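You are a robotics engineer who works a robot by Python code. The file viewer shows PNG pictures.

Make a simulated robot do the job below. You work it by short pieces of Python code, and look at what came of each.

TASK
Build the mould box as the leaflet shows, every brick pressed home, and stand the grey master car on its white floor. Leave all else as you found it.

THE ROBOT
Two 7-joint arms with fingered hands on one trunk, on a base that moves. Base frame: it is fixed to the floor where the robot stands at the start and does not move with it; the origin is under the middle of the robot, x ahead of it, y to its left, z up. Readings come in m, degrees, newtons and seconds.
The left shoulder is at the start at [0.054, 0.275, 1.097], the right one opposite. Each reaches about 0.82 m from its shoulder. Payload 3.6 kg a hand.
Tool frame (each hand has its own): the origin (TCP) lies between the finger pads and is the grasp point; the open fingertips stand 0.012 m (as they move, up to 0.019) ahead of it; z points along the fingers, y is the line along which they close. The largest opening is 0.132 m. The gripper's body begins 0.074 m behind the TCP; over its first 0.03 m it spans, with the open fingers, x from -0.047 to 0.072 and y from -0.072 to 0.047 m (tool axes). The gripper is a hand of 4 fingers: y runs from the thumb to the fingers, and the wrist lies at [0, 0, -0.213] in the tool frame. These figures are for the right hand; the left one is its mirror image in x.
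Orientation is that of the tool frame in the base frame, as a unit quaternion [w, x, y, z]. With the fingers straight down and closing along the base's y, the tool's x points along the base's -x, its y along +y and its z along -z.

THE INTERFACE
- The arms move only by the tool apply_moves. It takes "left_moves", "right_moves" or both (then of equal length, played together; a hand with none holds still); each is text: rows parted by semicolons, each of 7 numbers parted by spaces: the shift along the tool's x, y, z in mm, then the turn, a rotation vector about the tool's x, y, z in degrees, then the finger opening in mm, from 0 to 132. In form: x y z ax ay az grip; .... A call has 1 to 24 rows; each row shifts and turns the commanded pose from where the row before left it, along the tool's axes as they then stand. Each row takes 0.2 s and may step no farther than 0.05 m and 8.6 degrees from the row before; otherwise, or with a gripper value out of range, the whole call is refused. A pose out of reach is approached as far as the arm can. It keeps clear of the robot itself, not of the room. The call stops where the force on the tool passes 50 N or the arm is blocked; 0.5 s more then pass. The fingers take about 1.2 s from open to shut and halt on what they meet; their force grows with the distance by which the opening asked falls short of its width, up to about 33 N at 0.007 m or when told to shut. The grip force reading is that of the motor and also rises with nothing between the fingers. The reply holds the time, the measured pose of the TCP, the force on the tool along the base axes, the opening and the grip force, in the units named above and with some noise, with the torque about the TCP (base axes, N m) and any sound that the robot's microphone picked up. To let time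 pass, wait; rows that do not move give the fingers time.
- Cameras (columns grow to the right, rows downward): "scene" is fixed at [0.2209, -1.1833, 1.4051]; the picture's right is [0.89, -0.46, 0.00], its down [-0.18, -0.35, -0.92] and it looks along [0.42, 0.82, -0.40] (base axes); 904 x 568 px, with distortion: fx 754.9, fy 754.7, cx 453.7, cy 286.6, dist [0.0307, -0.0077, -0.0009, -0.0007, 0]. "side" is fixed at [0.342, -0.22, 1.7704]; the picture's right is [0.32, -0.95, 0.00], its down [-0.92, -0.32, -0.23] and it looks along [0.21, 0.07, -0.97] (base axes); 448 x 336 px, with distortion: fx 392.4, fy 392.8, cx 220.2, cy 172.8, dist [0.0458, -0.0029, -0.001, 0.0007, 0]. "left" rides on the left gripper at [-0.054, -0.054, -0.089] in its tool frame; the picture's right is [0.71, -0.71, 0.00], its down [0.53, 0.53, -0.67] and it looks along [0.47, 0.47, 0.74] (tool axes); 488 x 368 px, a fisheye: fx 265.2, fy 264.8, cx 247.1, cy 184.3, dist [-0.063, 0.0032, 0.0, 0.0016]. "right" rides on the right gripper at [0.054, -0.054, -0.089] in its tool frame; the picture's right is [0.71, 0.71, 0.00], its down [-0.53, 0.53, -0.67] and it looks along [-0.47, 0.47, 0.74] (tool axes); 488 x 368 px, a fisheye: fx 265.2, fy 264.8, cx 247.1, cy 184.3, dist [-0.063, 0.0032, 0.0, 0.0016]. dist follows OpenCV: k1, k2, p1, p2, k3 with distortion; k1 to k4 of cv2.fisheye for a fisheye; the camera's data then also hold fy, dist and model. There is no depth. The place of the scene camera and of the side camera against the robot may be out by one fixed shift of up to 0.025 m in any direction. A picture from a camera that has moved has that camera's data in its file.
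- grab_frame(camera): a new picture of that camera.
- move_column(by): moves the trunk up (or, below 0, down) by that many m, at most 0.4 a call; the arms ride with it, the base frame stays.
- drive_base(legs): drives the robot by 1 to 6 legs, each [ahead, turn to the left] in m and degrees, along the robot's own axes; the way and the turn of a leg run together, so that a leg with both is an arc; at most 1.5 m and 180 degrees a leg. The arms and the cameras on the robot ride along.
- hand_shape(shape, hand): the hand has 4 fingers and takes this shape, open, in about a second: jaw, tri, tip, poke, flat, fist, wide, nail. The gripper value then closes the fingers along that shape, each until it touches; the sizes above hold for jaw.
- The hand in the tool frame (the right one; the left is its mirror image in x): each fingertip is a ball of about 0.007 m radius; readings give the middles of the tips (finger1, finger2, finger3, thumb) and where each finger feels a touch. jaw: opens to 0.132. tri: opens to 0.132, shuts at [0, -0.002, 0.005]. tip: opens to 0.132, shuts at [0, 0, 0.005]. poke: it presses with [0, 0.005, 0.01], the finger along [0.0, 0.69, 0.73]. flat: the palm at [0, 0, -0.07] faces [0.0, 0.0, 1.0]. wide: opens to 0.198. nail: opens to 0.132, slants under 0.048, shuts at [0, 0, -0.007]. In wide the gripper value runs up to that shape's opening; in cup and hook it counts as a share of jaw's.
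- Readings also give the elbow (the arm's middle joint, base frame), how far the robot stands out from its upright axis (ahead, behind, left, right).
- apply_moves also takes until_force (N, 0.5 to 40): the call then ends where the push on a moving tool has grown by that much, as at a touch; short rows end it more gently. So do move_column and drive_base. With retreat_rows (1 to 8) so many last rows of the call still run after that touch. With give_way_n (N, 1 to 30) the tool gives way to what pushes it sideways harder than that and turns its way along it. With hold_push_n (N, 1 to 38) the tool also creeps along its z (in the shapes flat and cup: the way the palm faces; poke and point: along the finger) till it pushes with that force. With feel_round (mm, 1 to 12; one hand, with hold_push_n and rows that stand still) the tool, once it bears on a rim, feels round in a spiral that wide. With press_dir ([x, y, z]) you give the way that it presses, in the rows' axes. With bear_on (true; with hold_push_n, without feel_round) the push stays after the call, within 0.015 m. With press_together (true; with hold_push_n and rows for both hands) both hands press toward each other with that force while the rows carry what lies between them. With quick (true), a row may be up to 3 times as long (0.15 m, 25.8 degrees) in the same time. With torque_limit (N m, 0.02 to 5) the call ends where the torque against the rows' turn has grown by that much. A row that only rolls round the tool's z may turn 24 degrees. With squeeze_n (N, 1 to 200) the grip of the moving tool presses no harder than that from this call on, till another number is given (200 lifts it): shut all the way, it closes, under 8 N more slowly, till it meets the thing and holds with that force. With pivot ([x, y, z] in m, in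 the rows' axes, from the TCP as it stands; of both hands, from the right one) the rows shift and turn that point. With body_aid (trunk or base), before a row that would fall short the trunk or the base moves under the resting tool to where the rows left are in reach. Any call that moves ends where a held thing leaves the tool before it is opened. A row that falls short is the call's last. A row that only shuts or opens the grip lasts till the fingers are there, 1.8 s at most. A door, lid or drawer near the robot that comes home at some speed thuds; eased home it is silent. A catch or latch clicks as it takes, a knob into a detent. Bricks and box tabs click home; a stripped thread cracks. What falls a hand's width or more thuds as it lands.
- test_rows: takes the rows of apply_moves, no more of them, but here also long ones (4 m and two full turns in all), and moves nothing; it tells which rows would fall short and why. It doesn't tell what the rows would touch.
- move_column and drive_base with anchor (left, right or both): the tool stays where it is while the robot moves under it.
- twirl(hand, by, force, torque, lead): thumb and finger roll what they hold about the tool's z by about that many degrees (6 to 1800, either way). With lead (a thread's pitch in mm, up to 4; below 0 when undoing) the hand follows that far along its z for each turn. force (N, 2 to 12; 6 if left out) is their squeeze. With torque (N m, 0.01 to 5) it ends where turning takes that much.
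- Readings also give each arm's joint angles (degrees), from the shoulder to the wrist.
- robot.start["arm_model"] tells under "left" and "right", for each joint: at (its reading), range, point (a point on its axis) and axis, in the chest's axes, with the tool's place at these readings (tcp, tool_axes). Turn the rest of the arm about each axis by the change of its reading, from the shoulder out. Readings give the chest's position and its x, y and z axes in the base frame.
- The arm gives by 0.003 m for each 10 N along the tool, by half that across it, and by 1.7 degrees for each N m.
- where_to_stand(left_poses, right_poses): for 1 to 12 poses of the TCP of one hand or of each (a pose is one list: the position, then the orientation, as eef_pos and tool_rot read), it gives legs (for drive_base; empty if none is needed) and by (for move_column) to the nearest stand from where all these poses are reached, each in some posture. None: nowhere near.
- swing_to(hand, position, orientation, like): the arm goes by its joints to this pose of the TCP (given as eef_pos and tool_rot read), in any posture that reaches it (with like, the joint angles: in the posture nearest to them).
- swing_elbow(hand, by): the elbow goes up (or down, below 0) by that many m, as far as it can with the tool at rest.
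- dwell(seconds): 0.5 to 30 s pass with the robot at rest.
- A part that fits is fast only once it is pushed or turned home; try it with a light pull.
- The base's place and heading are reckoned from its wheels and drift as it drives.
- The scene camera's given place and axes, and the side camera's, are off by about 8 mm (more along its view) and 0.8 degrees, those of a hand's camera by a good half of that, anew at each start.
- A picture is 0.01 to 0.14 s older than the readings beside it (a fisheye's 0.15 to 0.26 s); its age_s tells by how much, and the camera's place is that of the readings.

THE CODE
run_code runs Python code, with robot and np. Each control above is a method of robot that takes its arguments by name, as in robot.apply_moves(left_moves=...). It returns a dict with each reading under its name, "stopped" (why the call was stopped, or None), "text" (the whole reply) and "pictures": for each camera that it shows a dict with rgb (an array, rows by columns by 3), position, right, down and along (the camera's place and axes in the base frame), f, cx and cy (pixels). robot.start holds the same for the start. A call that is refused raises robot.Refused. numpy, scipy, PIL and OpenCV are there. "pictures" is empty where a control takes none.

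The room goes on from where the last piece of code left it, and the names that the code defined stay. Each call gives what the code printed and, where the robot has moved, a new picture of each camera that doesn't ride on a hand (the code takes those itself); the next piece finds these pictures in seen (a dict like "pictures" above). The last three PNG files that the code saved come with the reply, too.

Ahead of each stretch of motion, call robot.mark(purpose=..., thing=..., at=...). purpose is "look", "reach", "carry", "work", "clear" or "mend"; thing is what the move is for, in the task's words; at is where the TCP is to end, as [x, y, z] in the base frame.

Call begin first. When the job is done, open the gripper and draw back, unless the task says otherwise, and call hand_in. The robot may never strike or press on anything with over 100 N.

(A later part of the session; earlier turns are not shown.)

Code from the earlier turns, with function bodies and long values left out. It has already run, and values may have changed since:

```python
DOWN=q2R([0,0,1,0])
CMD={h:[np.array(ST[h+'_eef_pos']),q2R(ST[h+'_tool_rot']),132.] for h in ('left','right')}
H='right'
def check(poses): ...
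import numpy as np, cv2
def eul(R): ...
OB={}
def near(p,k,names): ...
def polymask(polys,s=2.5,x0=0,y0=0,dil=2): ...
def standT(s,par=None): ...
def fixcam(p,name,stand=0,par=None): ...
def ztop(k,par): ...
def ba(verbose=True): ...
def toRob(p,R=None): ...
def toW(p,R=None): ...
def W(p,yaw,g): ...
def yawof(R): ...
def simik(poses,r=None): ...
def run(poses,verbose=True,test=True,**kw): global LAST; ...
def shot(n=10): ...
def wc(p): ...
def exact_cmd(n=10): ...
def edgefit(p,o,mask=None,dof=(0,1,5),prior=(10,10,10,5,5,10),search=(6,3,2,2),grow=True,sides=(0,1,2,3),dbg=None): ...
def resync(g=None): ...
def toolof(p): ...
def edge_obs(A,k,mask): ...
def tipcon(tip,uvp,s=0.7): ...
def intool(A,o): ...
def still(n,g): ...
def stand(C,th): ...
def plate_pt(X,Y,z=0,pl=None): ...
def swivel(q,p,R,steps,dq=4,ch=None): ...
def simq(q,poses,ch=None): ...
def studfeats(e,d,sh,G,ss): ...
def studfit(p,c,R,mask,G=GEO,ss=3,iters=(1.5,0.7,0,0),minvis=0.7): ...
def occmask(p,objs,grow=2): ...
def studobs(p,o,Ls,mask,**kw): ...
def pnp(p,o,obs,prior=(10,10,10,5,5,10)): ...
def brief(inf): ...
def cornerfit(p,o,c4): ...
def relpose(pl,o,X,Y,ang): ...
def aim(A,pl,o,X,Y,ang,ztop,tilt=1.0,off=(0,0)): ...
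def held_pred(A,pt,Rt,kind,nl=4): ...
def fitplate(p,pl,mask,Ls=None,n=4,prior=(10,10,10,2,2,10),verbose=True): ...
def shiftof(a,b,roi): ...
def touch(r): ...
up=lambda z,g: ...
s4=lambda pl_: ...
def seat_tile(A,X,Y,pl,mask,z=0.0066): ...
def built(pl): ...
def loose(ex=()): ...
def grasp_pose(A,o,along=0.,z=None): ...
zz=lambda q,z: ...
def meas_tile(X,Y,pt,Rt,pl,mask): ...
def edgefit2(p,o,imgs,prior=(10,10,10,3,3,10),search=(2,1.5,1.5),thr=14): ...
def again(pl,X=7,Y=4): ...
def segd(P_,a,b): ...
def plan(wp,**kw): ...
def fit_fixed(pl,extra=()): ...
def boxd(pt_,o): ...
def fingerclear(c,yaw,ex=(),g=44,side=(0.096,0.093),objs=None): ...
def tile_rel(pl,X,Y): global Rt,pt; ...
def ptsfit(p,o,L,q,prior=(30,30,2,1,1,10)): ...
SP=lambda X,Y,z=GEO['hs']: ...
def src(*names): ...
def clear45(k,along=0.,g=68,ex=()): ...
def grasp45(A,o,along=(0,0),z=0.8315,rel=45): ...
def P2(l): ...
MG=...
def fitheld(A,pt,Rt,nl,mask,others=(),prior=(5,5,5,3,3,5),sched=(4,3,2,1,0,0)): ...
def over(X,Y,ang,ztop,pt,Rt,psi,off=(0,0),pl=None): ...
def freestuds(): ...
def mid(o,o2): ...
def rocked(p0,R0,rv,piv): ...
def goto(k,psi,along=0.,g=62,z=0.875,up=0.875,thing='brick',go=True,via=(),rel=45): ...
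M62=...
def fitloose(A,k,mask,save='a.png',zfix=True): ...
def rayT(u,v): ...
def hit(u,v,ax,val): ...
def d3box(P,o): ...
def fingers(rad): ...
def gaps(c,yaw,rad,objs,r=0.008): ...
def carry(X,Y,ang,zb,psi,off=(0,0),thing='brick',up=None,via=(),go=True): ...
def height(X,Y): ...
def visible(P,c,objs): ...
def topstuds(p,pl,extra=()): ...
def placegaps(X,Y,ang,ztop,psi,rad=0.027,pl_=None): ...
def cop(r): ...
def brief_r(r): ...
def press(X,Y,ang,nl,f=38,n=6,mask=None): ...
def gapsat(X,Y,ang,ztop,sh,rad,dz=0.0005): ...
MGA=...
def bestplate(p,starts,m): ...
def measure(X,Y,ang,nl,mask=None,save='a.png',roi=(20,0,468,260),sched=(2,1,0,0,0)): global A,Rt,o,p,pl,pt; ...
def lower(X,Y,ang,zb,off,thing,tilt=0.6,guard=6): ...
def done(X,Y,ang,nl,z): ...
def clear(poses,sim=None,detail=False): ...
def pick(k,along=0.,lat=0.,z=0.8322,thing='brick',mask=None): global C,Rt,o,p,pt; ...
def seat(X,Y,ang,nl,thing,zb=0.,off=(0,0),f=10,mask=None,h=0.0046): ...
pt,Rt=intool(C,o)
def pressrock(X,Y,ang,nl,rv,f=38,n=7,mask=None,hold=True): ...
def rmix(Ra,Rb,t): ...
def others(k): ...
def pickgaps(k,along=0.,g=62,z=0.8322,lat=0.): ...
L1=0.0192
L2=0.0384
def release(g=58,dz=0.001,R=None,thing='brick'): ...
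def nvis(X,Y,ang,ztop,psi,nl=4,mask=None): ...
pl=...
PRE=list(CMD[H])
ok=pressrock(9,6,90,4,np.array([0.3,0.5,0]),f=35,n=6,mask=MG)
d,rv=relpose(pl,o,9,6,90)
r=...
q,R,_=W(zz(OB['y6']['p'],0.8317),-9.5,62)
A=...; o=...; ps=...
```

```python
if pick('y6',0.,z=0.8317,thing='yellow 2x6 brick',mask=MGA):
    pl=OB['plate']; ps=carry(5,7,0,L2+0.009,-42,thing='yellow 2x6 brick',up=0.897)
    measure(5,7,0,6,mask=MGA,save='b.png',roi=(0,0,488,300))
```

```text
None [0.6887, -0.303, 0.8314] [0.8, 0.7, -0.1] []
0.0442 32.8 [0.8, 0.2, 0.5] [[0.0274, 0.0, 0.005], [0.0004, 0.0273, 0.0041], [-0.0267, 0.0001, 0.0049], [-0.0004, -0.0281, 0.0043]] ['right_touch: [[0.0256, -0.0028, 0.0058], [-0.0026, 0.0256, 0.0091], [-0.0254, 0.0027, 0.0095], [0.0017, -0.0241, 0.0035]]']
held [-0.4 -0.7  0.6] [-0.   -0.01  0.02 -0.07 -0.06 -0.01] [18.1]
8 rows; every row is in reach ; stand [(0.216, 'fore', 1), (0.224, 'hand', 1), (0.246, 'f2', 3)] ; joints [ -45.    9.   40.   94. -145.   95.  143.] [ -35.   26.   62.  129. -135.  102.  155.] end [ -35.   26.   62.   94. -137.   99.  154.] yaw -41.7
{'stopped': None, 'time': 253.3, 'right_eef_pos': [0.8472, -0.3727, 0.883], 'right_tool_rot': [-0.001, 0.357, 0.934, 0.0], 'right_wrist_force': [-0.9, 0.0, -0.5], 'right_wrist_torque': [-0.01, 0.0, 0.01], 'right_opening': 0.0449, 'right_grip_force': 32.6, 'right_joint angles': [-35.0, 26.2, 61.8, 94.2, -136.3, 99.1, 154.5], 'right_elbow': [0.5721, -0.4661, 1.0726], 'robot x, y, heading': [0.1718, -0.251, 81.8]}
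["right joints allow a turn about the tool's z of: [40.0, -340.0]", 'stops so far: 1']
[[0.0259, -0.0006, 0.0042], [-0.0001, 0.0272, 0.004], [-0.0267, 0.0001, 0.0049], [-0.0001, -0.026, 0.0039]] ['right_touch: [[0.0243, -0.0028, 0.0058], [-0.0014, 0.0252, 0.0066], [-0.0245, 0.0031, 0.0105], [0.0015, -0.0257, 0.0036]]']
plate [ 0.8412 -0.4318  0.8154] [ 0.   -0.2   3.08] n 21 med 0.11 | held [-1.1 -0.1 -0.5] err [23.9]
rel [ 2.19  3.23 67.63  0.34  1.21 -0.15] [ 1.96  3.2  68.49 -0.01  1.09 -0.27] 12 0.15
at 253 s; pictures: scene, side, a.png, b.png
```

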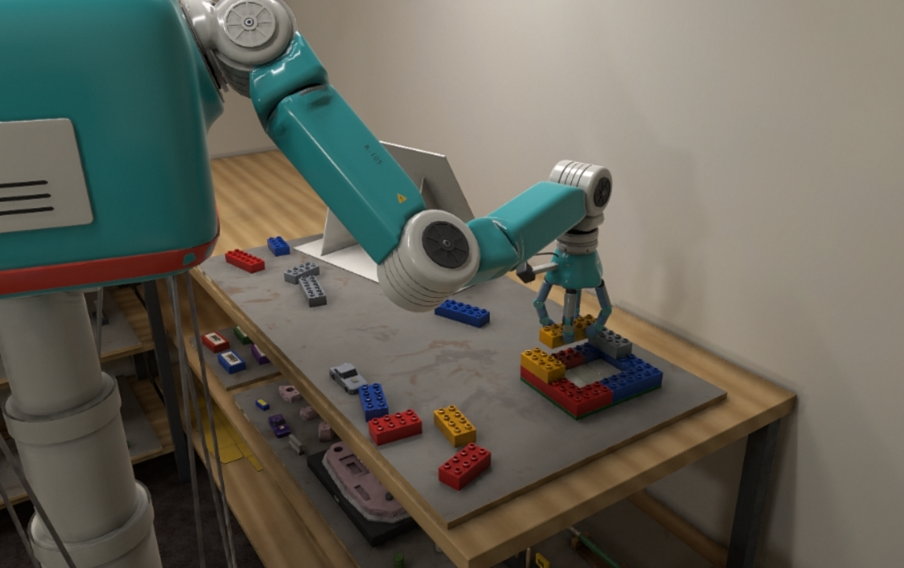

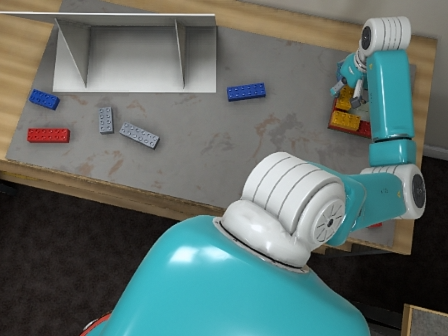

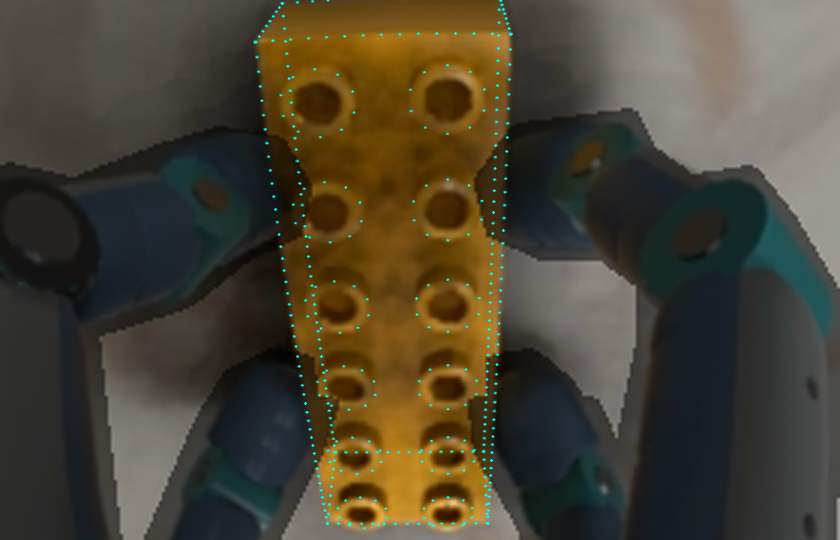

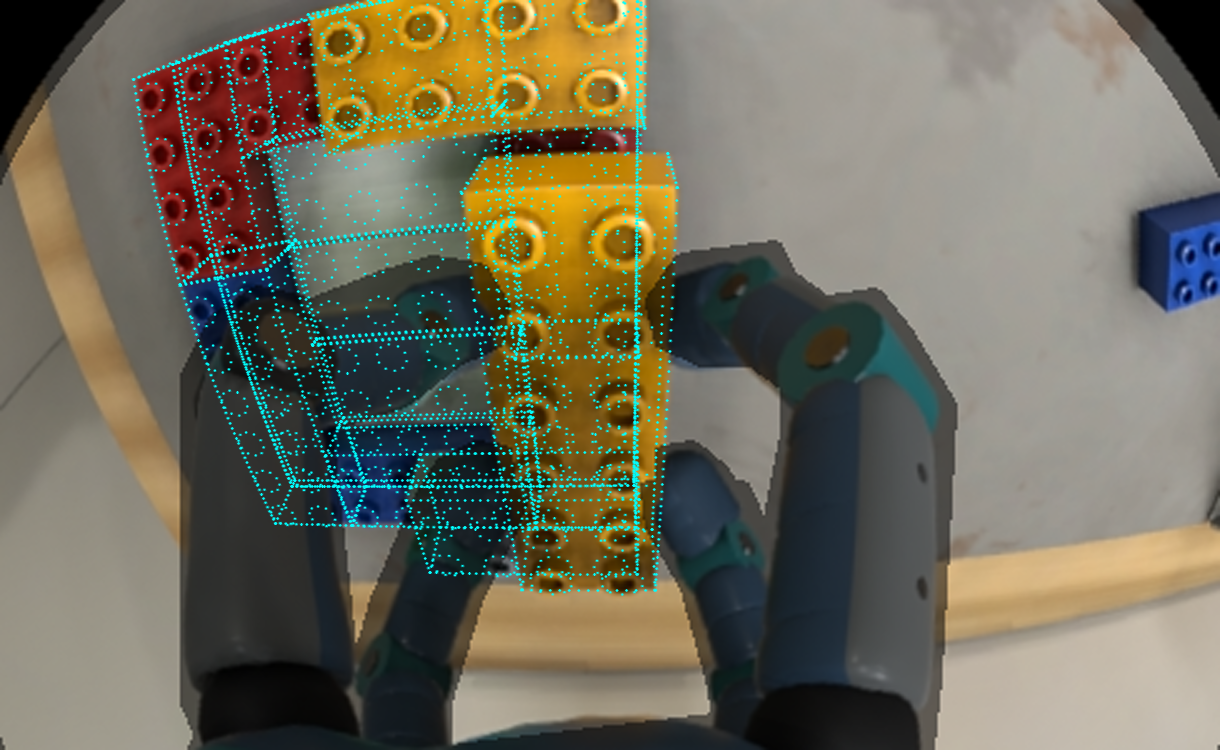

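```python
def posefor(X,Y,ang,zb_low,dx,dy,th,nl=6,end=-1):
    """commanded pose with the brick tilted th degrees (its `end` along X low), the low bottom edge at height zb_low and dx from its place"""
    q,R=aim(A,pl,o,X,Y,ang,0.0192+zb_low,tilt=1.0,off=(dx,dy)); Rp=A['cmd'][1]*intool(A,pl)[1]
    c=q+R.apply(pt); piv=c+Rp.apply([end*nl*0.008,0,-0.0192])
    return rocked(q,R,Rp.apply([0,end*th,0]),piv)
q,R=posefor(5,7,0,L2+0.002,0.0015,0.0005,3.5); print(q,eul(R*DOWN.inv()))
robot.mark(purpose='carry',thing='yellow 2x6 brick',at=list(map(float,q)))
p0,R0,_=CMD[H]
r=run([(zz(q,p0[2]-0.001),rmix(R0,R,0.6),0),(q,R,0),(q,R,0)],until_force=4,verbose=False); brief_r(r)
measure(5,7,0,6,mask=MGA,roi=(0,0,488,300))
def edge(X,Y,nl=6,end=-1):
    ax=o['R'].apply([1,0,0]); s=np.sign(ax@pl['R'].apply([1,0,0])); out=[]
    for e in (end,-end):
        P=o['p']+o['R'].apply([s*e*(nl*0.008-0.0002),0,-0.0192]); out.append(np.round(pl['R'].inv().apply(P-plate_pt(X+e*(nl/2-0.0125),Y,0,pl))*1e3,2))
    return out
print(edge(5,7))
```

```text
[ 0.8455 -0.3751  0.8784] [  3.2023  -3.3777 -41.5692]
None t 254.3 [0.8462, -0.3742, 0.8777] cmd [ 0.8455 -0.3751  0.8784] F [-0.1, -0.4, -0.3] T [-0.01, -0.04, 0.01] cop [41.7 -3.2] brick at [ 0.7 -0.8] []
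plate [ 0.8404 -0.4298  0.817 ] [-0.    0.16  3.79] n 21 med 0.12 | held [-1.2 -0.1 -0.5] err [24.0]
rel [ 1.05 -0.13 61.23  0.29 -3.66 -0.2 ] [ 0.78 -0.15 61.98 -0.18 -3.88 -0.33] 12 0.1
[array([ 2.28,  0.1 , 39.3 ]), array([ 2.07, -0.34, 45.59])]
at 254 s; pictures: scene, side, a.png
```

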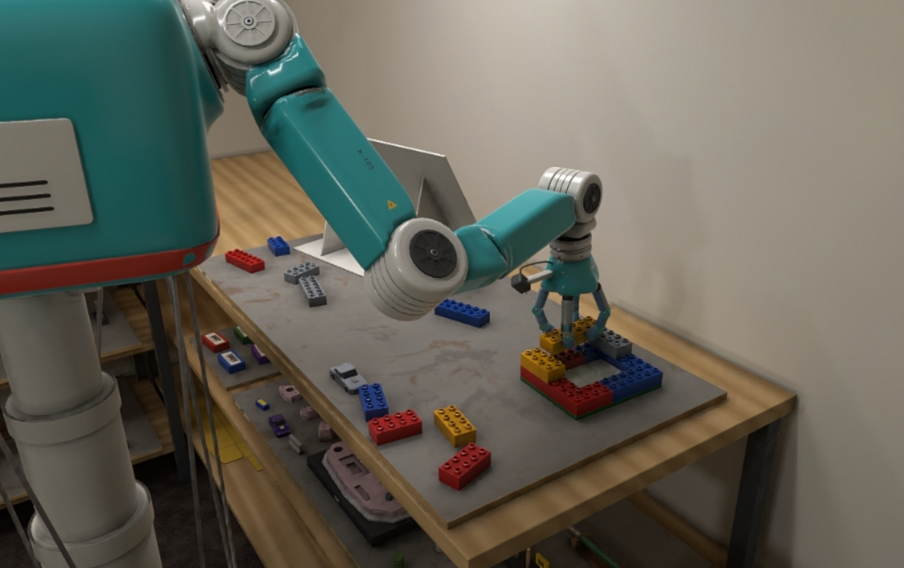

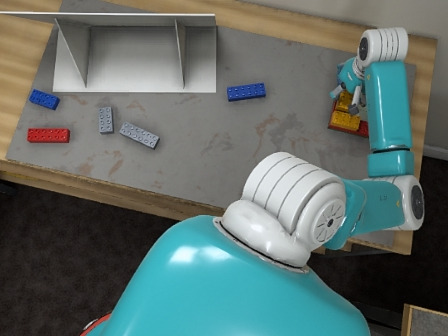

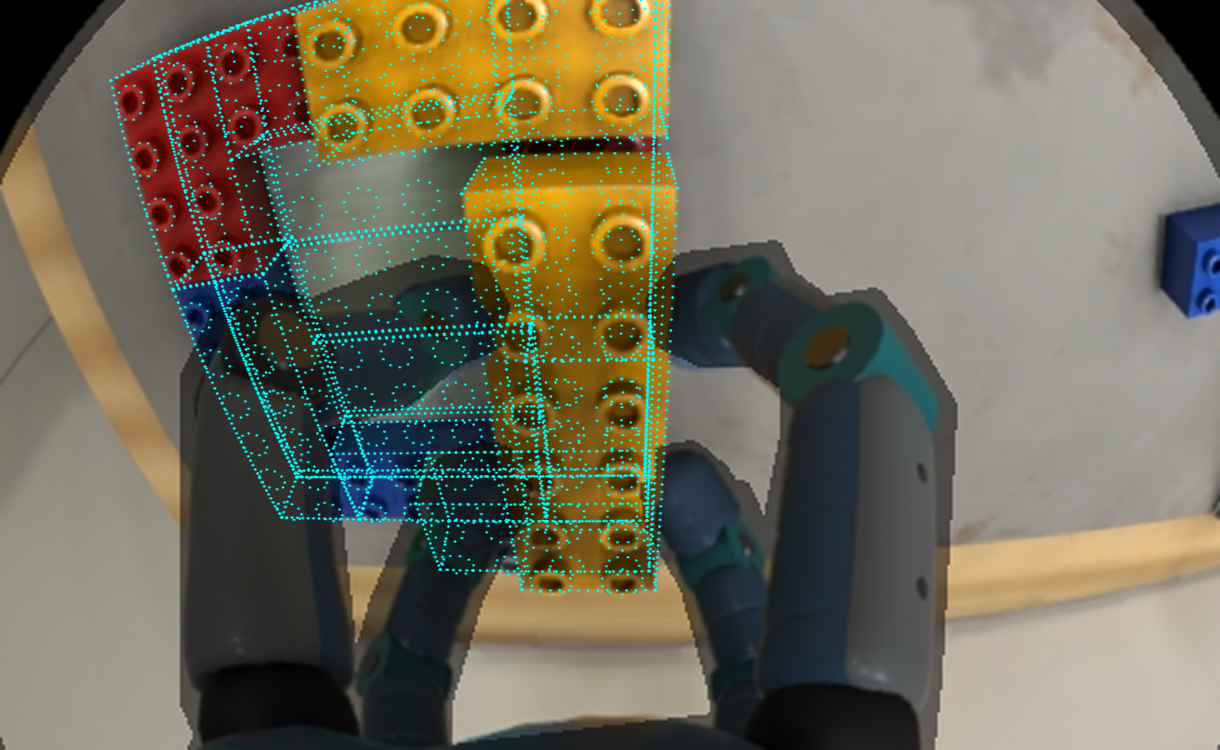

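```python
def slot(X,Y,zb,thing,dxc=-0.0005):
    top=zb+0.0192
    seq=[(top-0.0028,0.0013,3.6),(top-0.003,dxc,3.6),(top-0.0034,dxc,2.0),(top-0.0045,dxc*0.8,0.6),(top-0.008,dxc*0.5,0.),(zb+0.0057,dxc*0.4,0.),(zb+0.0057,dxc*0.4,0.)]
    ps=[(*posefor(X,Y,0,z,dx,0.,th),0) for z,dx,th in seq]
    robot.mark(purpose='carry',thing=thing,at=list(map(float,ps[-1][0])))
    r=run(ps,until_force=5,verbose=False)
    if r['short']: resync(0)
    brief_r(r); return r
r=slot(5,7,L1,'yellow 2x6 brick')
measure(5,7,0,6,mask=MGA,roi=(0,0,488,300)); print(edge(5,7))
```

```text
None t 256.0 [0.8447, -0.3752, 0.8604] cmd [ 0.8444 -0.375   0.8609] F [-0.6, -0.5, -1.0] T [-0.01, 0.0, 0.01] cop [10.2 -1.5] brick at [ 0.8 -0.8] []
plate [ 0.8403 -0.4315  0.817 ] [0.   0.07 3.66] n 23 med 0.15 | held [-1.2 -0.1 -0.4] err [24.3]
rel [ 0.7  -0.11 43.76 -0.55 -0.02 -0.3 ] [ 0.32 -0.05 44.63 -0.46  0.12 -0.35] 12 0.12
[array([ 0.5 ,  0.02, 25.03]), array([ 0.49, -0.52, 24.96])]
at 256 s; pictures: scene, side, a.png
```

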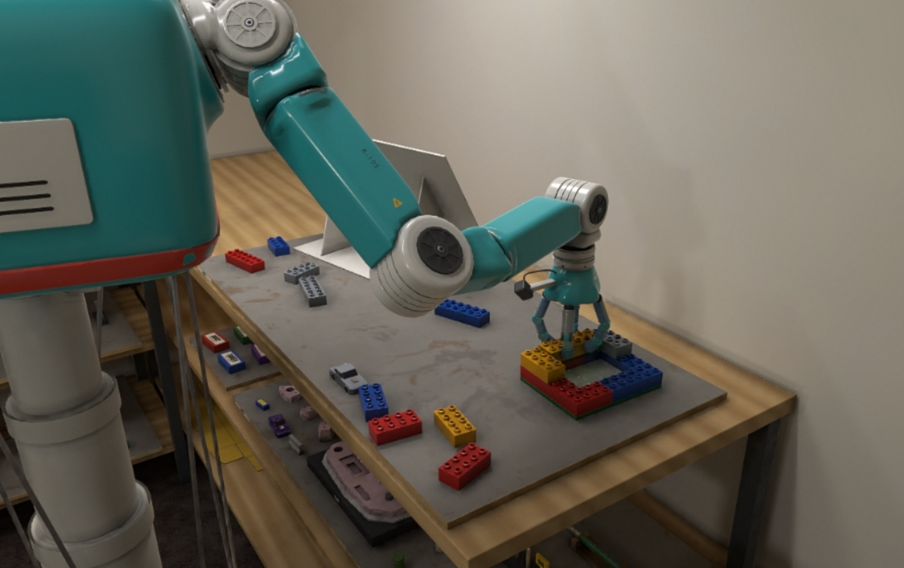

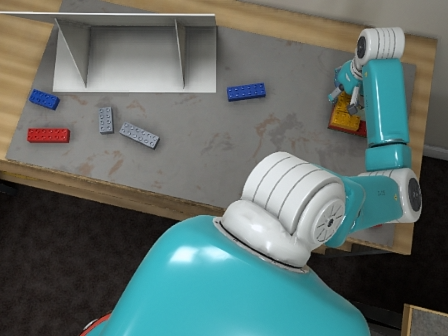

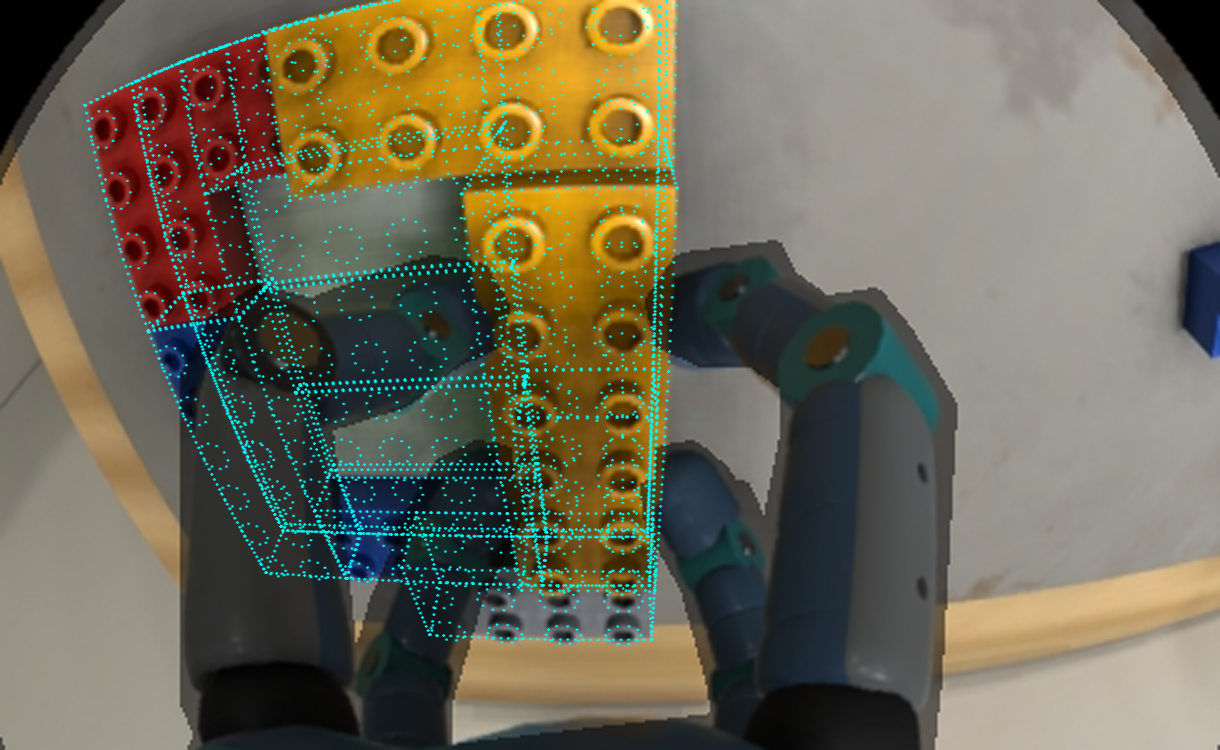

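```python
seat(5,7,0,6,'yellow 2x6 brick',zb=L1,mask=MGA,h=0.0045,f=12,off=(0.0003,0))
d,rv=relpose(pl,o,5,7,0); PRE=list(CMD[H])
if np.abs(d[:2]).max()<0.7 and d[2]<41.6: ok=pressrock(5,7,0,6,np.array([0.0,0.7,0]),f=38,n=7,mask=MGA)
```

```text
None t 257.7 [0.8448, -0.3744, 0.8588] cmd [ 0.8443 -0.3751  0.8533] F [-1.3, -0.3, 10.8] T [0.0, 0.1, -0.08] cop [-9.4 -0.3] brick at [ 0.9 -0.9] []
plate [ 0.8408 -0.4309  0.8175] [0.01 0.03 3.74] n 21 med 0.14 | held [-1.4  0.1 -0.4] err [24.3]
rel [ 0.65 -0.19 40.55  0.29  0.09  0.02] [-0.09 -0.13 41.9  -0.16 -0.05 -0.08] 12 0.11
None t 259.3 [0.8447, -0.3741, 0.8557] cmd [ 0.8446 -0.3751  0.8363] F [-6.2, -0.3, 37.4] T [-0.05, -0.01, -0.07] cop [ 3.4 -1.3] brick at [ 1.2 -0.8] ['heard: click']
[[0.0259, -0.0006, 0.0042], [-0.0001, 0.0272, 0.004], [-0.027, -0.0001, 0.0039], [-0.0001, -0.026, 0.0039]] ['right_touch: [[0.0236, -0.0023, 0.0043], [-0.0024, 0.0259, 0.0071], [-0.0246, 0.0031, 0.0101], [0.0025, -0.0245, 0.0047]]']
plate [ 0.8409 -0.43    0.8162] [0.18 0.12 3.76] n 23 med 0.1 | held [-1.3  0.1 -1.5] err [23.6]
rel [ 0.29 -0.08 37.6  -0.21 -0.12  0.06] [-0.11 -0.09 38.47 -0.51  0.01 -0.07] 12 0.13
at 259 s; pictures: scene, side, a.png
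```

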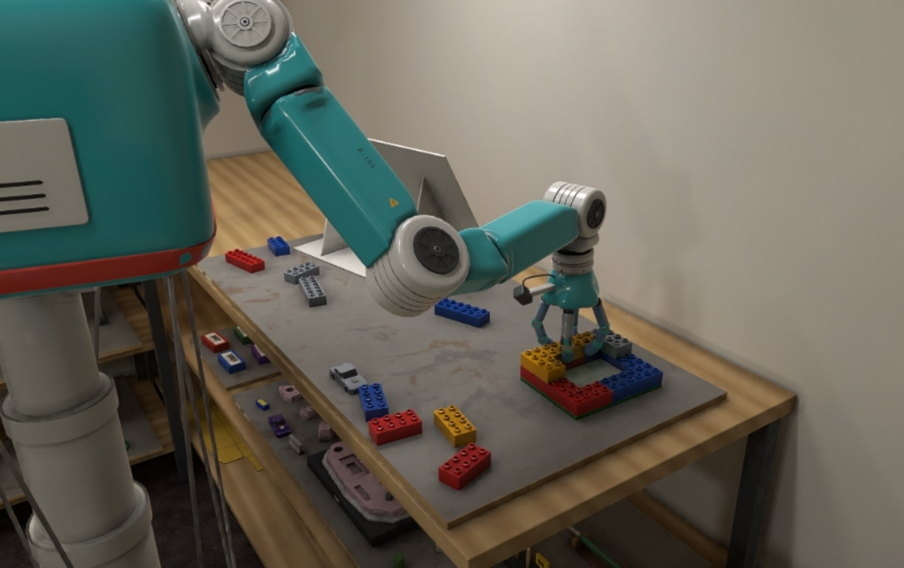

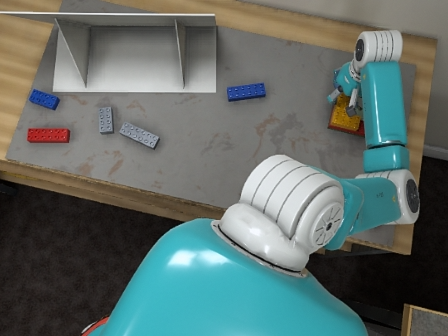

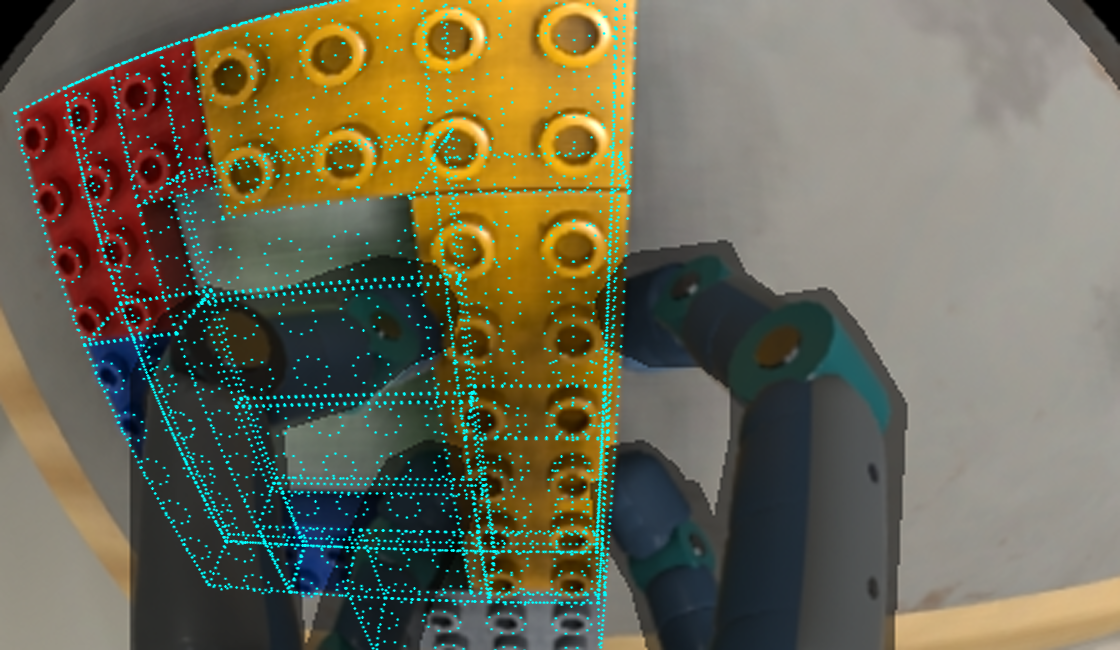

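```python
done(5,7,0,6,L2); r=release(thing='yellow 2x6 brick',R=rmix(CMD[H][1],PRE[1],0.5))
OB['g6']['p']=OB['g6']['p']+np.array([0.002,0,0]) if not globals().get('G6S') else OB['g6']['p']; G6S=True
for al in (-0.006,-0.003,0,0.003):
    for lat in (-0.002,0,0.002): print('g4b',al,lat,pickgaps('g4b',al,lat=lat),'y4b',pickgaps('y4b',al,lat=lat))
for psi in (-42,48,138,228): print(psi,len(nvis(9,2,90,L2+0.005,psi)),len(nvis(1,2,90,L2+0.005,psi)),len(nvis(5,1,0,L2+0.005,psi,6)))
for psi in (-46,43,133):
    ps=goto('y4b',psi,0.,up=0.90,go=False)
```

```text
released None [0.8439, -0.3753, 0.857] [-0.7, 0.1, 0.5] 0.059 [[0.0356, 0.0001, 0.005], [-0.0005, 0.0356, 0.006], [-0.0361, 0.0, 0.0049], [0.0003, -0.036, 0.0049]] [] []
g4b -0.006 -0.002 [('f3', 'g6', 1.5), ('f2', 'g6', 40.3)] y4b [('f1', 'r4c', -0.0), ('th', 'r4c', 33.0)]
g4b -0.006 0 [('f3', 'g6', 0.1), ('f2', 'g6', 39.3)] y4b [('f1', 'r4c', 1.8), ('th', 'r4d', 32.2)]
g4b -0.006 0.002 [('f3', 'g6', -1.2), ('f2', 'g6', 38.5)] y4b [('f1', 'r4c', 3.5), ('th', 'r4d', 31.4)]
g4b -0.003 -0.002 [('f3', 'g6', 0.2), ('f2', 'g6', 37.7)] y4b [('f1', 'r4c', -0.0), ('th', 'r4d', 30.4)]
g4b -0.003 0 [('f3', 'g6', -1.1), ('f2', 'g6', 36.7)] y4b [('f1', 'r4c', 1.8), ('th', 'r4d', 29.6)]
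g4b -0.003 0.002 [('f3', 'g6', -2.6), ('f2', 'g6', 35.8)] y4b [('f1', 'r4c', 3.5), ('th', 'r4d', 28.8)]
g4b 0 -0.002 [('f3', 'g6', -1.0), ('f2', 'g6', 35.1)] y4b [('f1', 'r4c', -0.0), ('th', 'r4d', 27.7)]
g4b 0 0 [('f3', 'g6', -2.5), ('f2', 'g6', 34.1)] y4b [('f1', 'r4c', 1.8), ('th', 'r4d', 26.9)]
g4b 0 0.002 [('f3', 'g6', -3.9), ('f2', 'g6', 33.1)] y4b [('f1', 'r4c', 3.5), ('th', 'r4d', 26.1)]
g4b 0.003 -0.002 [('f3', 'g6', -2.4), ('f2', 'g6', 32.6)] y4b [('f1', 'r4c', 0.0), ('th', 'r4d', 25.1)]
g4b 0.003 0 [('f3', 'g6', -3.8), ('f2', 'g6', 31.5)] y4b [('f1', 'r4c', 1.8), ('th', 'r4d', 24.3)]
g4b 0.003 0.002 [('f3', 'g6', -5.1), ('f2', 'g6', 30.5)] y4b [('f1', 'r4c', 3.5), ('th', 'r4d', 23.5)]
-42 18 18 28
48 31 24 9
138 17 16 22
228 23 28 12
9 rows; right hand would fall short: row 9 (row 9: the arm would meet the robot's body; short by 0.015 m and 0.0 degrees; another posture of the arm reaches the last pose; with body_aid the robot looks for a place from which the rows are in reach) ; stand [(0.269, 'fore', 0), (0.277, 'hand', 0), (0.297, 'f2', 1)] ; joints [ -56.  -15.   58.   94. -139.   93.  150.] [ -36.   26.   63.  131. -135.  102.  157.] end [ -55.  -15.   58.  129. -139.   93.  150.]
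14 rows; right hand would fall short: row 13 (row 13: the arm would meet the robot's body; short by 0.007 m and 3.0 degrees; another posture of the arm reaches the last pose; with body_aid the robot looks for a place from which the rows are in reach) ; stand [(0.269, 'fore', 0), (0.277, 'hand', 0), (0.295, 'f2', 2)] ; joints [ -63.  -10.   49.   94. -137.   87.   67.] [ -36.   26.   62.  131. -128.  100.  154.] end [ -62.  -10.   50.  129. -136.   87.   67.]
26 rows; right hand would fall short: row 13 (row 13: the arm would meet the robot's body; short by 0.009 m and 3.0 degrees; another posture of the arm reaches the last pose; with body_aid the robot looks for a place from which the rows are in reach) ; stand [(0.269, 'fore', 0), (0.277, 'hand', 0), (0.291, 'f2', 4)] ; joints [ -63.  -10.   47.   94. -137.   84.  -23.] [ -36.   26.   62.  131. -123.  100.  154.] end [ -62.  -10.   50.  129. -136.   87.  -23.]
at 261 s; pictures: scene, side
```

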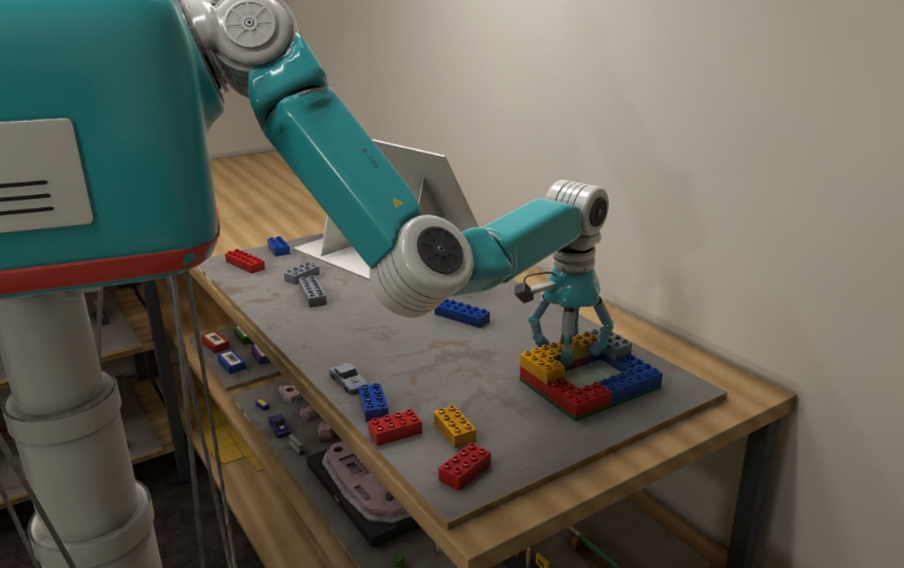

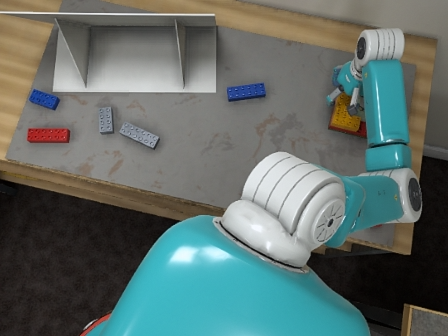

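```python
for psi in (70,160):
    ps=goto('g4b',psi,-0.006,up=0.90,go=False,g=61,via=[W([0.66,-0.15,0.895],(psi-42)/2+10,61)])
    y=yawof(ps[-1][1]); q=zz(ps[-1][0],0.8317); print(check(ps+[(q,ps[-1][1],61)]),clear(ps+[(q,ps[-1][1],61)]))
print(nvis(1,2,90,L2+0.005,-42))
```

```text
20 rows; every row is in reach ; stand [(0.055, 'fore', 19), (0.062, 'hand', 19), (0.066, 'f3', 19)] ; joints [ -37.   23.  -13.   79. -146.   97.  115.] [  27.   33.   62.  128. -135.  111.  154.] end [  27.   29.  -13.   79. -146.  100.  115.]
every row is in reach [(0.054, 'f3', 20), (0.055, 'fore', 19), (0.062, 'hand', 19)]
29 rows; every row is in reach ; stand [(0.037, 'cam', 27), (0.055, 'fore', 28), (0.062, 'hand', 28)] ; joints [ -39.   25.  -29.   80. -137.   92.   34.] [  31.   47.   62.  128. -130.  101.  154.] end [  31.   40.  -29.   80. -131.   92.   34.]
every row is in reach [(0.033, 'cam', 29), (0.054, 'th', 29), (0.055, 'fore', 28)]
[(0.5, 7.5), (1.5, 7.5), (2.5, 7.5), (4.5, 1.5), (5.5, 0.5), (5.5, 1.5), (6.5, 0.5), (6.5, 1.5), (7.5, 0.5), (7.5, 1.5), (8.5, 0.5), (8.5, 1.5), (8.5, 2.5), (8.5, 3.5), (9.5, 0.5), (9.5, 1.5), (9.5, 2.5), (9.5, 3.5)]
at 261 s; pictures: scene, side
```

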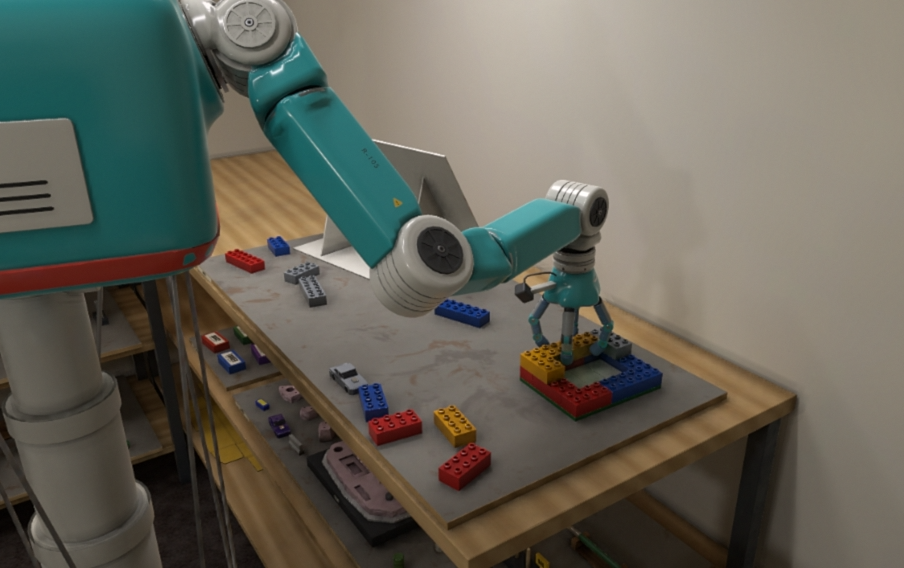

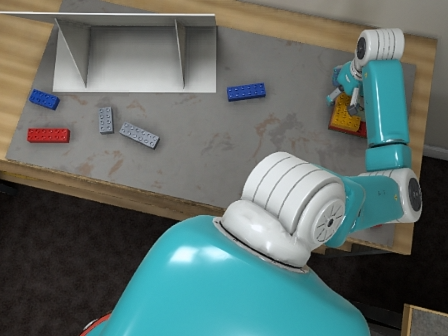

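```python
ps=goto('g4b',160,-0.006,up=0.90,g=62,via=[W([0.66,-0.15,0.895],69,62)],thing='grey 2x4 brick')
A=shot(); OB['g6']=fitloose(A,'g6',M62,'b.png'); o=OB['g4b']=fitloose(A,'g4b',M62); print(A['tcp'],A['cmd'][0])
for lat in (-0.0015,-0.002): print(pickgaps('g4b',-0.006,lat=lat,g=61))
```

```text
29 rows; every row is in reach ; stand [(0.037, 'cam', 27), (0.055, 'fore', 28), (0.062, 'hand', 28)] ; joints [ -39.   25.  -29.   80. -137.   92.   34.] [  31.   47.   62.  128. -130.  101.  154.] end [  31.   40.  -29.   80. -131.   92.   34.]
{'stopped': None, 'time': 268.5, 'right_eef_pos': [0.5967, 0.1699, 0.8743], 'right_tool_rot': [0.001, 0.987, -0.163, 0.001], 'right_wrist_force': [-0.7, -0.4, 0.3], 'right_wrist_torque': [0.04, 0.01, 0.0], 'right_opening': 0.0611, 'right_grip_force': 0.1, 'right_joint angles': [31.4, 40.7, -30.2, 80.2, -130.2, 91.2, 34.9], 'right_elbow': [0.6553, -0.1156, 1.1006], 'robot x, y, heading': [0.1718, -0.2509, 81.8]}
["right joints allow a turn about the tool's z of: [160.0, -220.0]", 'stops so far: 1']
[[0.0371, -0.0005, 0.0048], [-0.0004, 0.0362, 0.0054], [-0.0369, 0.0, 0.0045], [0.0004, -0.0367, 0.0047]]
g6 [0.5791 0.0678 0.8289] [  0.    0.  -96.8] shift [-1.1 -1.7 -0.3] last [ 0.03 -0.01 -0.01  0.    0.    0.06] [11.7]
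g4b [0.5883 0.1614 0.8288] [   0.     0.  -154.4] shift [-0.6 -1.3  0.1] last [-0.06 -0.02 -0.09  0.    0.    0.01] [15.8]
[0.5967 0.1699 0.8743] [0.5961 0.1694 0.875 ]
[('f3', 'g6', 1.8), ('f2', 'g6', 40.5)]
[('f3', 'g6', 2.1), ('f2', 'g6', 40.7)]
at 269 s; pictures: scene, side, b.png, a.png
```

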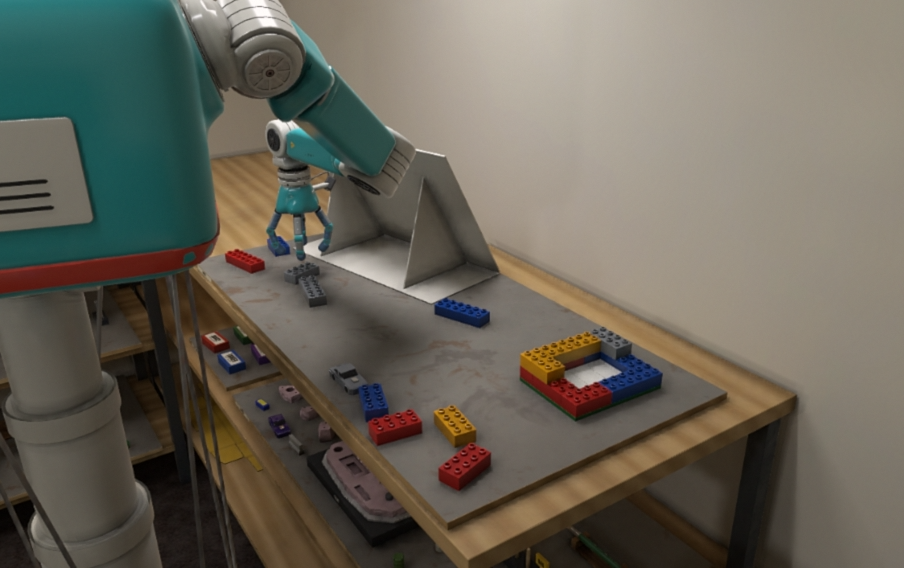

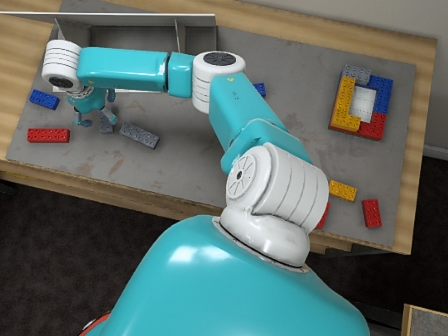

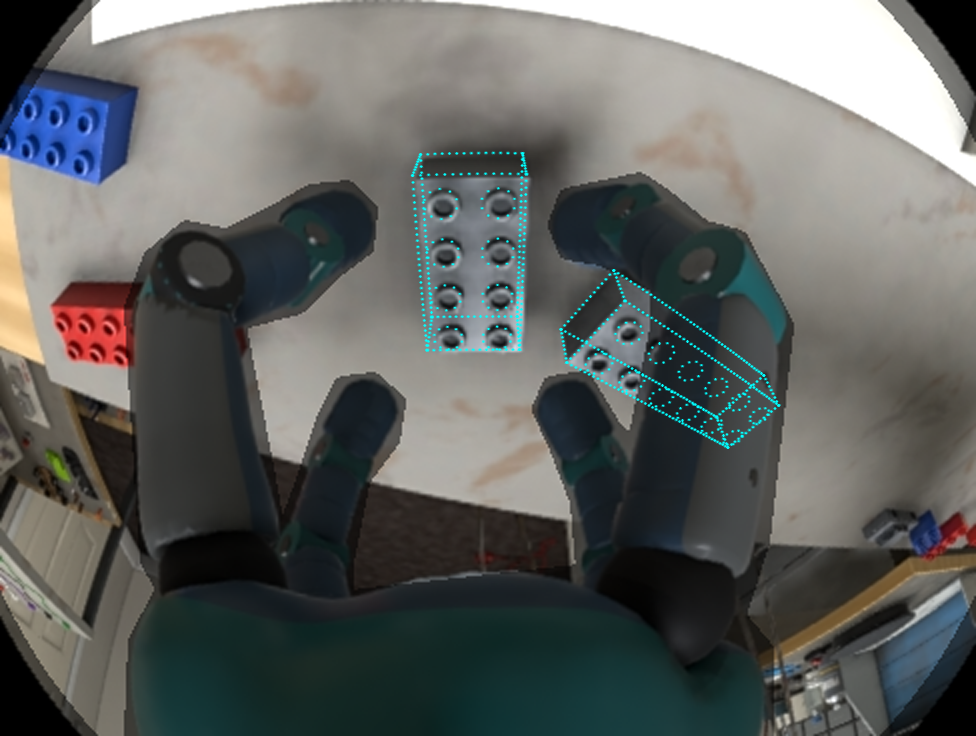

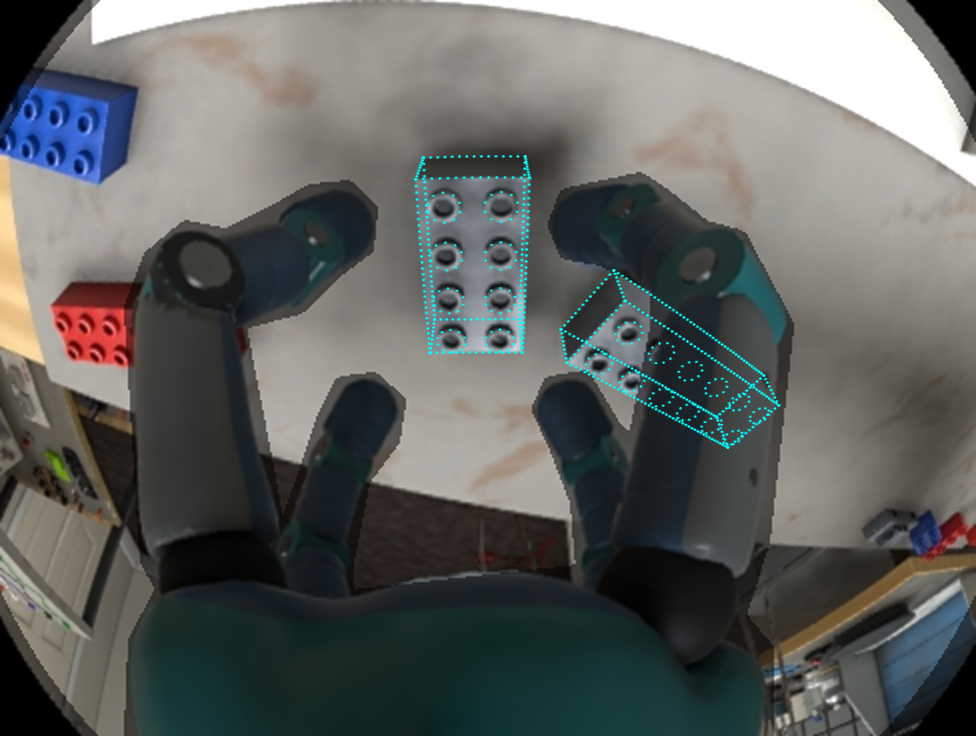

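```python
if pick('g4b',-0.006,-0.0015,z=0.8315,thing='grey 2x4 brick',mask=MGA):
    pl=OB['plate']; ps=carry(1,2,90,L2+0.009,48,off=(0,-0.0015),thing='grey 2x4 brick',up=0.898,via=[W([0.63,-0.10,0.898],110,0)])
    measure(1,2,90,4,mask=MGA,save='b.png',roi=(0,0,488,300))
```

```text
None [0.5947, 0.1689, 0.8329] [0.6, -0.1, -0.3] []
0.0442 32.9 [0.6, -0.8, 0.1] [[0.0274, -0.0004, 0.0041], [0.0002, 0.0275, 0.0037], [-0.0271, -0.0003, 0.003], [0.0, -0.024, 0.004]] ['right_touch: [[0.026, -0.0033, 0.0072], [-0.0026, 0.0259, 0.0089], [-0.0246, 0.0027, 0.0102], [0.0011, -0.0232, 0.0036]]']
held [-5.   4.7  0.2] [ 0.01  0.01  0.03  0.02 -0.03  0.  ] [22.2]
21 rows; every row is in reach ; stand [(0.035, 'cam', 0), (0.056, 'fore', 1), (0.06, 'th', 0)] ; joints [ -63.   26.  -32.   75. -131.   75.   33.] [  32.   54.   50.  130. -116.   97.   87.] end [ -62.   26.   49.   98. -116.   77.   65.] yaw 50.2
{'stopped': None, 'time': 276.1, 'right_eef_pos': [0.7874, -0.469, 0.8843], 'right_tool_rot': [-0.001, -0.426, 0.905, -0.003], 'right_wrist_force': [0.8, 0.3, 0.7], 'right_wrist_torque': [0.01, 0.01, 0.02], 'right_opening': 0.0444, 'right_grip_force': 32.6, 'right_joint angles': [-54.7, 20.4, 57.7, 99.1, -123.7, 86.7, 59.6], 'right_elbow': [0.5078, -0.5444, 1.1314], 'robot x, y, heading': [0.1718, -0.251, 81.8]}
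["right joints allow a turn about the tool's z of: [140.0, -240.0]", 'stops so far: 1']
[[0.0274, -0.0004, 0.0041], [0.0002, 0.0275, 0.0037], [-0.0256, -0.0002, 0.0035], [0.0, -0.024, 0.004]] ['right_touch: [[0.0259, -0.0035, 0.007], [-0.0031, 0.0262, 0.008], [-0.0252, 0.0027, 0.0093], [0.001, -0.0228, 0.0039]]']
plate [ 0.8398 -0.4315  0.816 ] [-0.55  0.09  3.54] n 15 med 0.09 | held [-5.2  4.8 -0.1] err [20.3]
rel [ 1.23 -0.86 66.36 -0.54 -0.63  0.57] [ 1.27 -0.55 66.44 -0.74 -0.87  0.73] 8 0.15
at 276 s; pictures: scene, side, a.png, b.png
```

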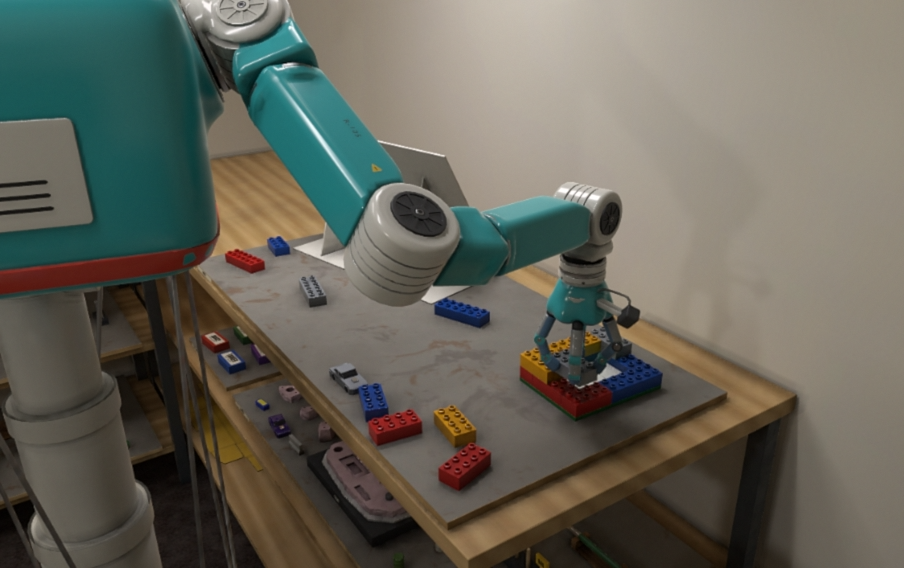

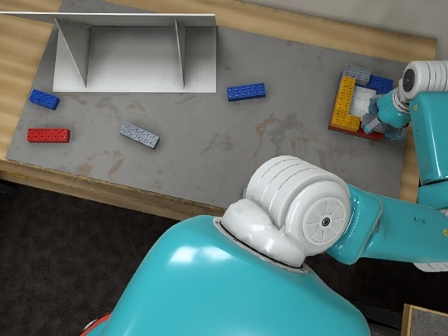

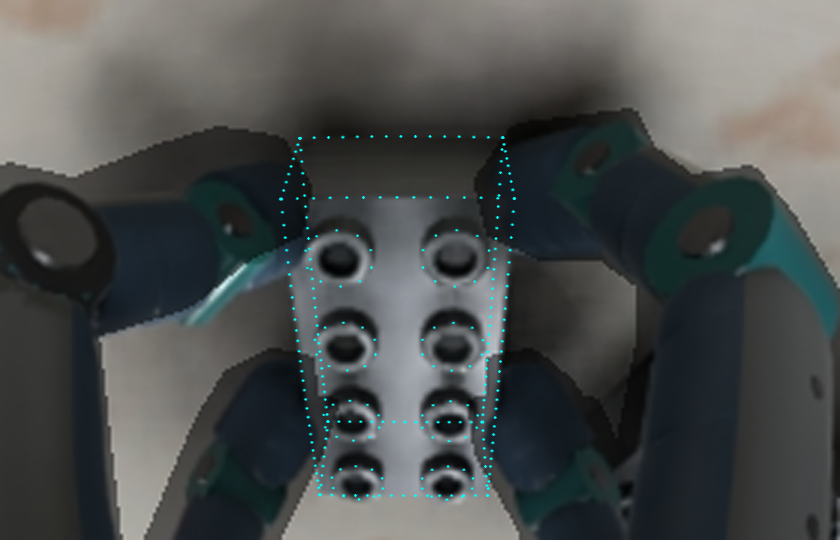

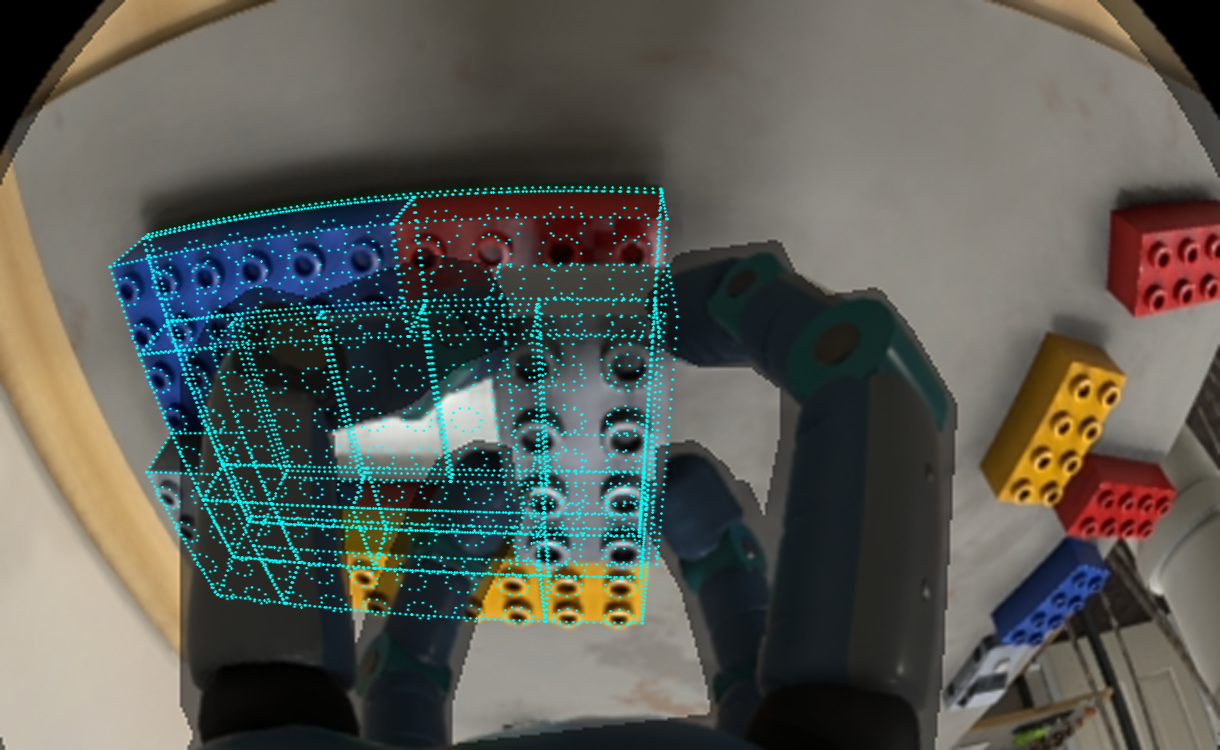

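```python
r=lower(1,2,90,L1+0.0058,(0,-0.0013),'grey 2x4 brick')
measure(1,2,90,4,mask=MGA,roi=(0,0,488,300))
```

```text
None [0.7887, -0.4683, 0.8609] cmd [ 0.7883 -0.4686  0.8613] [0.5, -0.3, 0.4] [0.0, 0.0, -0.02]
plate [ 0.8397 -0.4315  0.8159] [-0.35  0.19  3.48] n 18 med 0.16 | held [-5.3  4.8  0. ] err [18.3]
rel [ 0.65 -1.15 43.61 -0.08 -0.19  0.17] [ 0.69 -0.75 43.58 -0.14 -0.49  0.25] 8 0.16
at 279 s; pictures: scene, side, a.png
```

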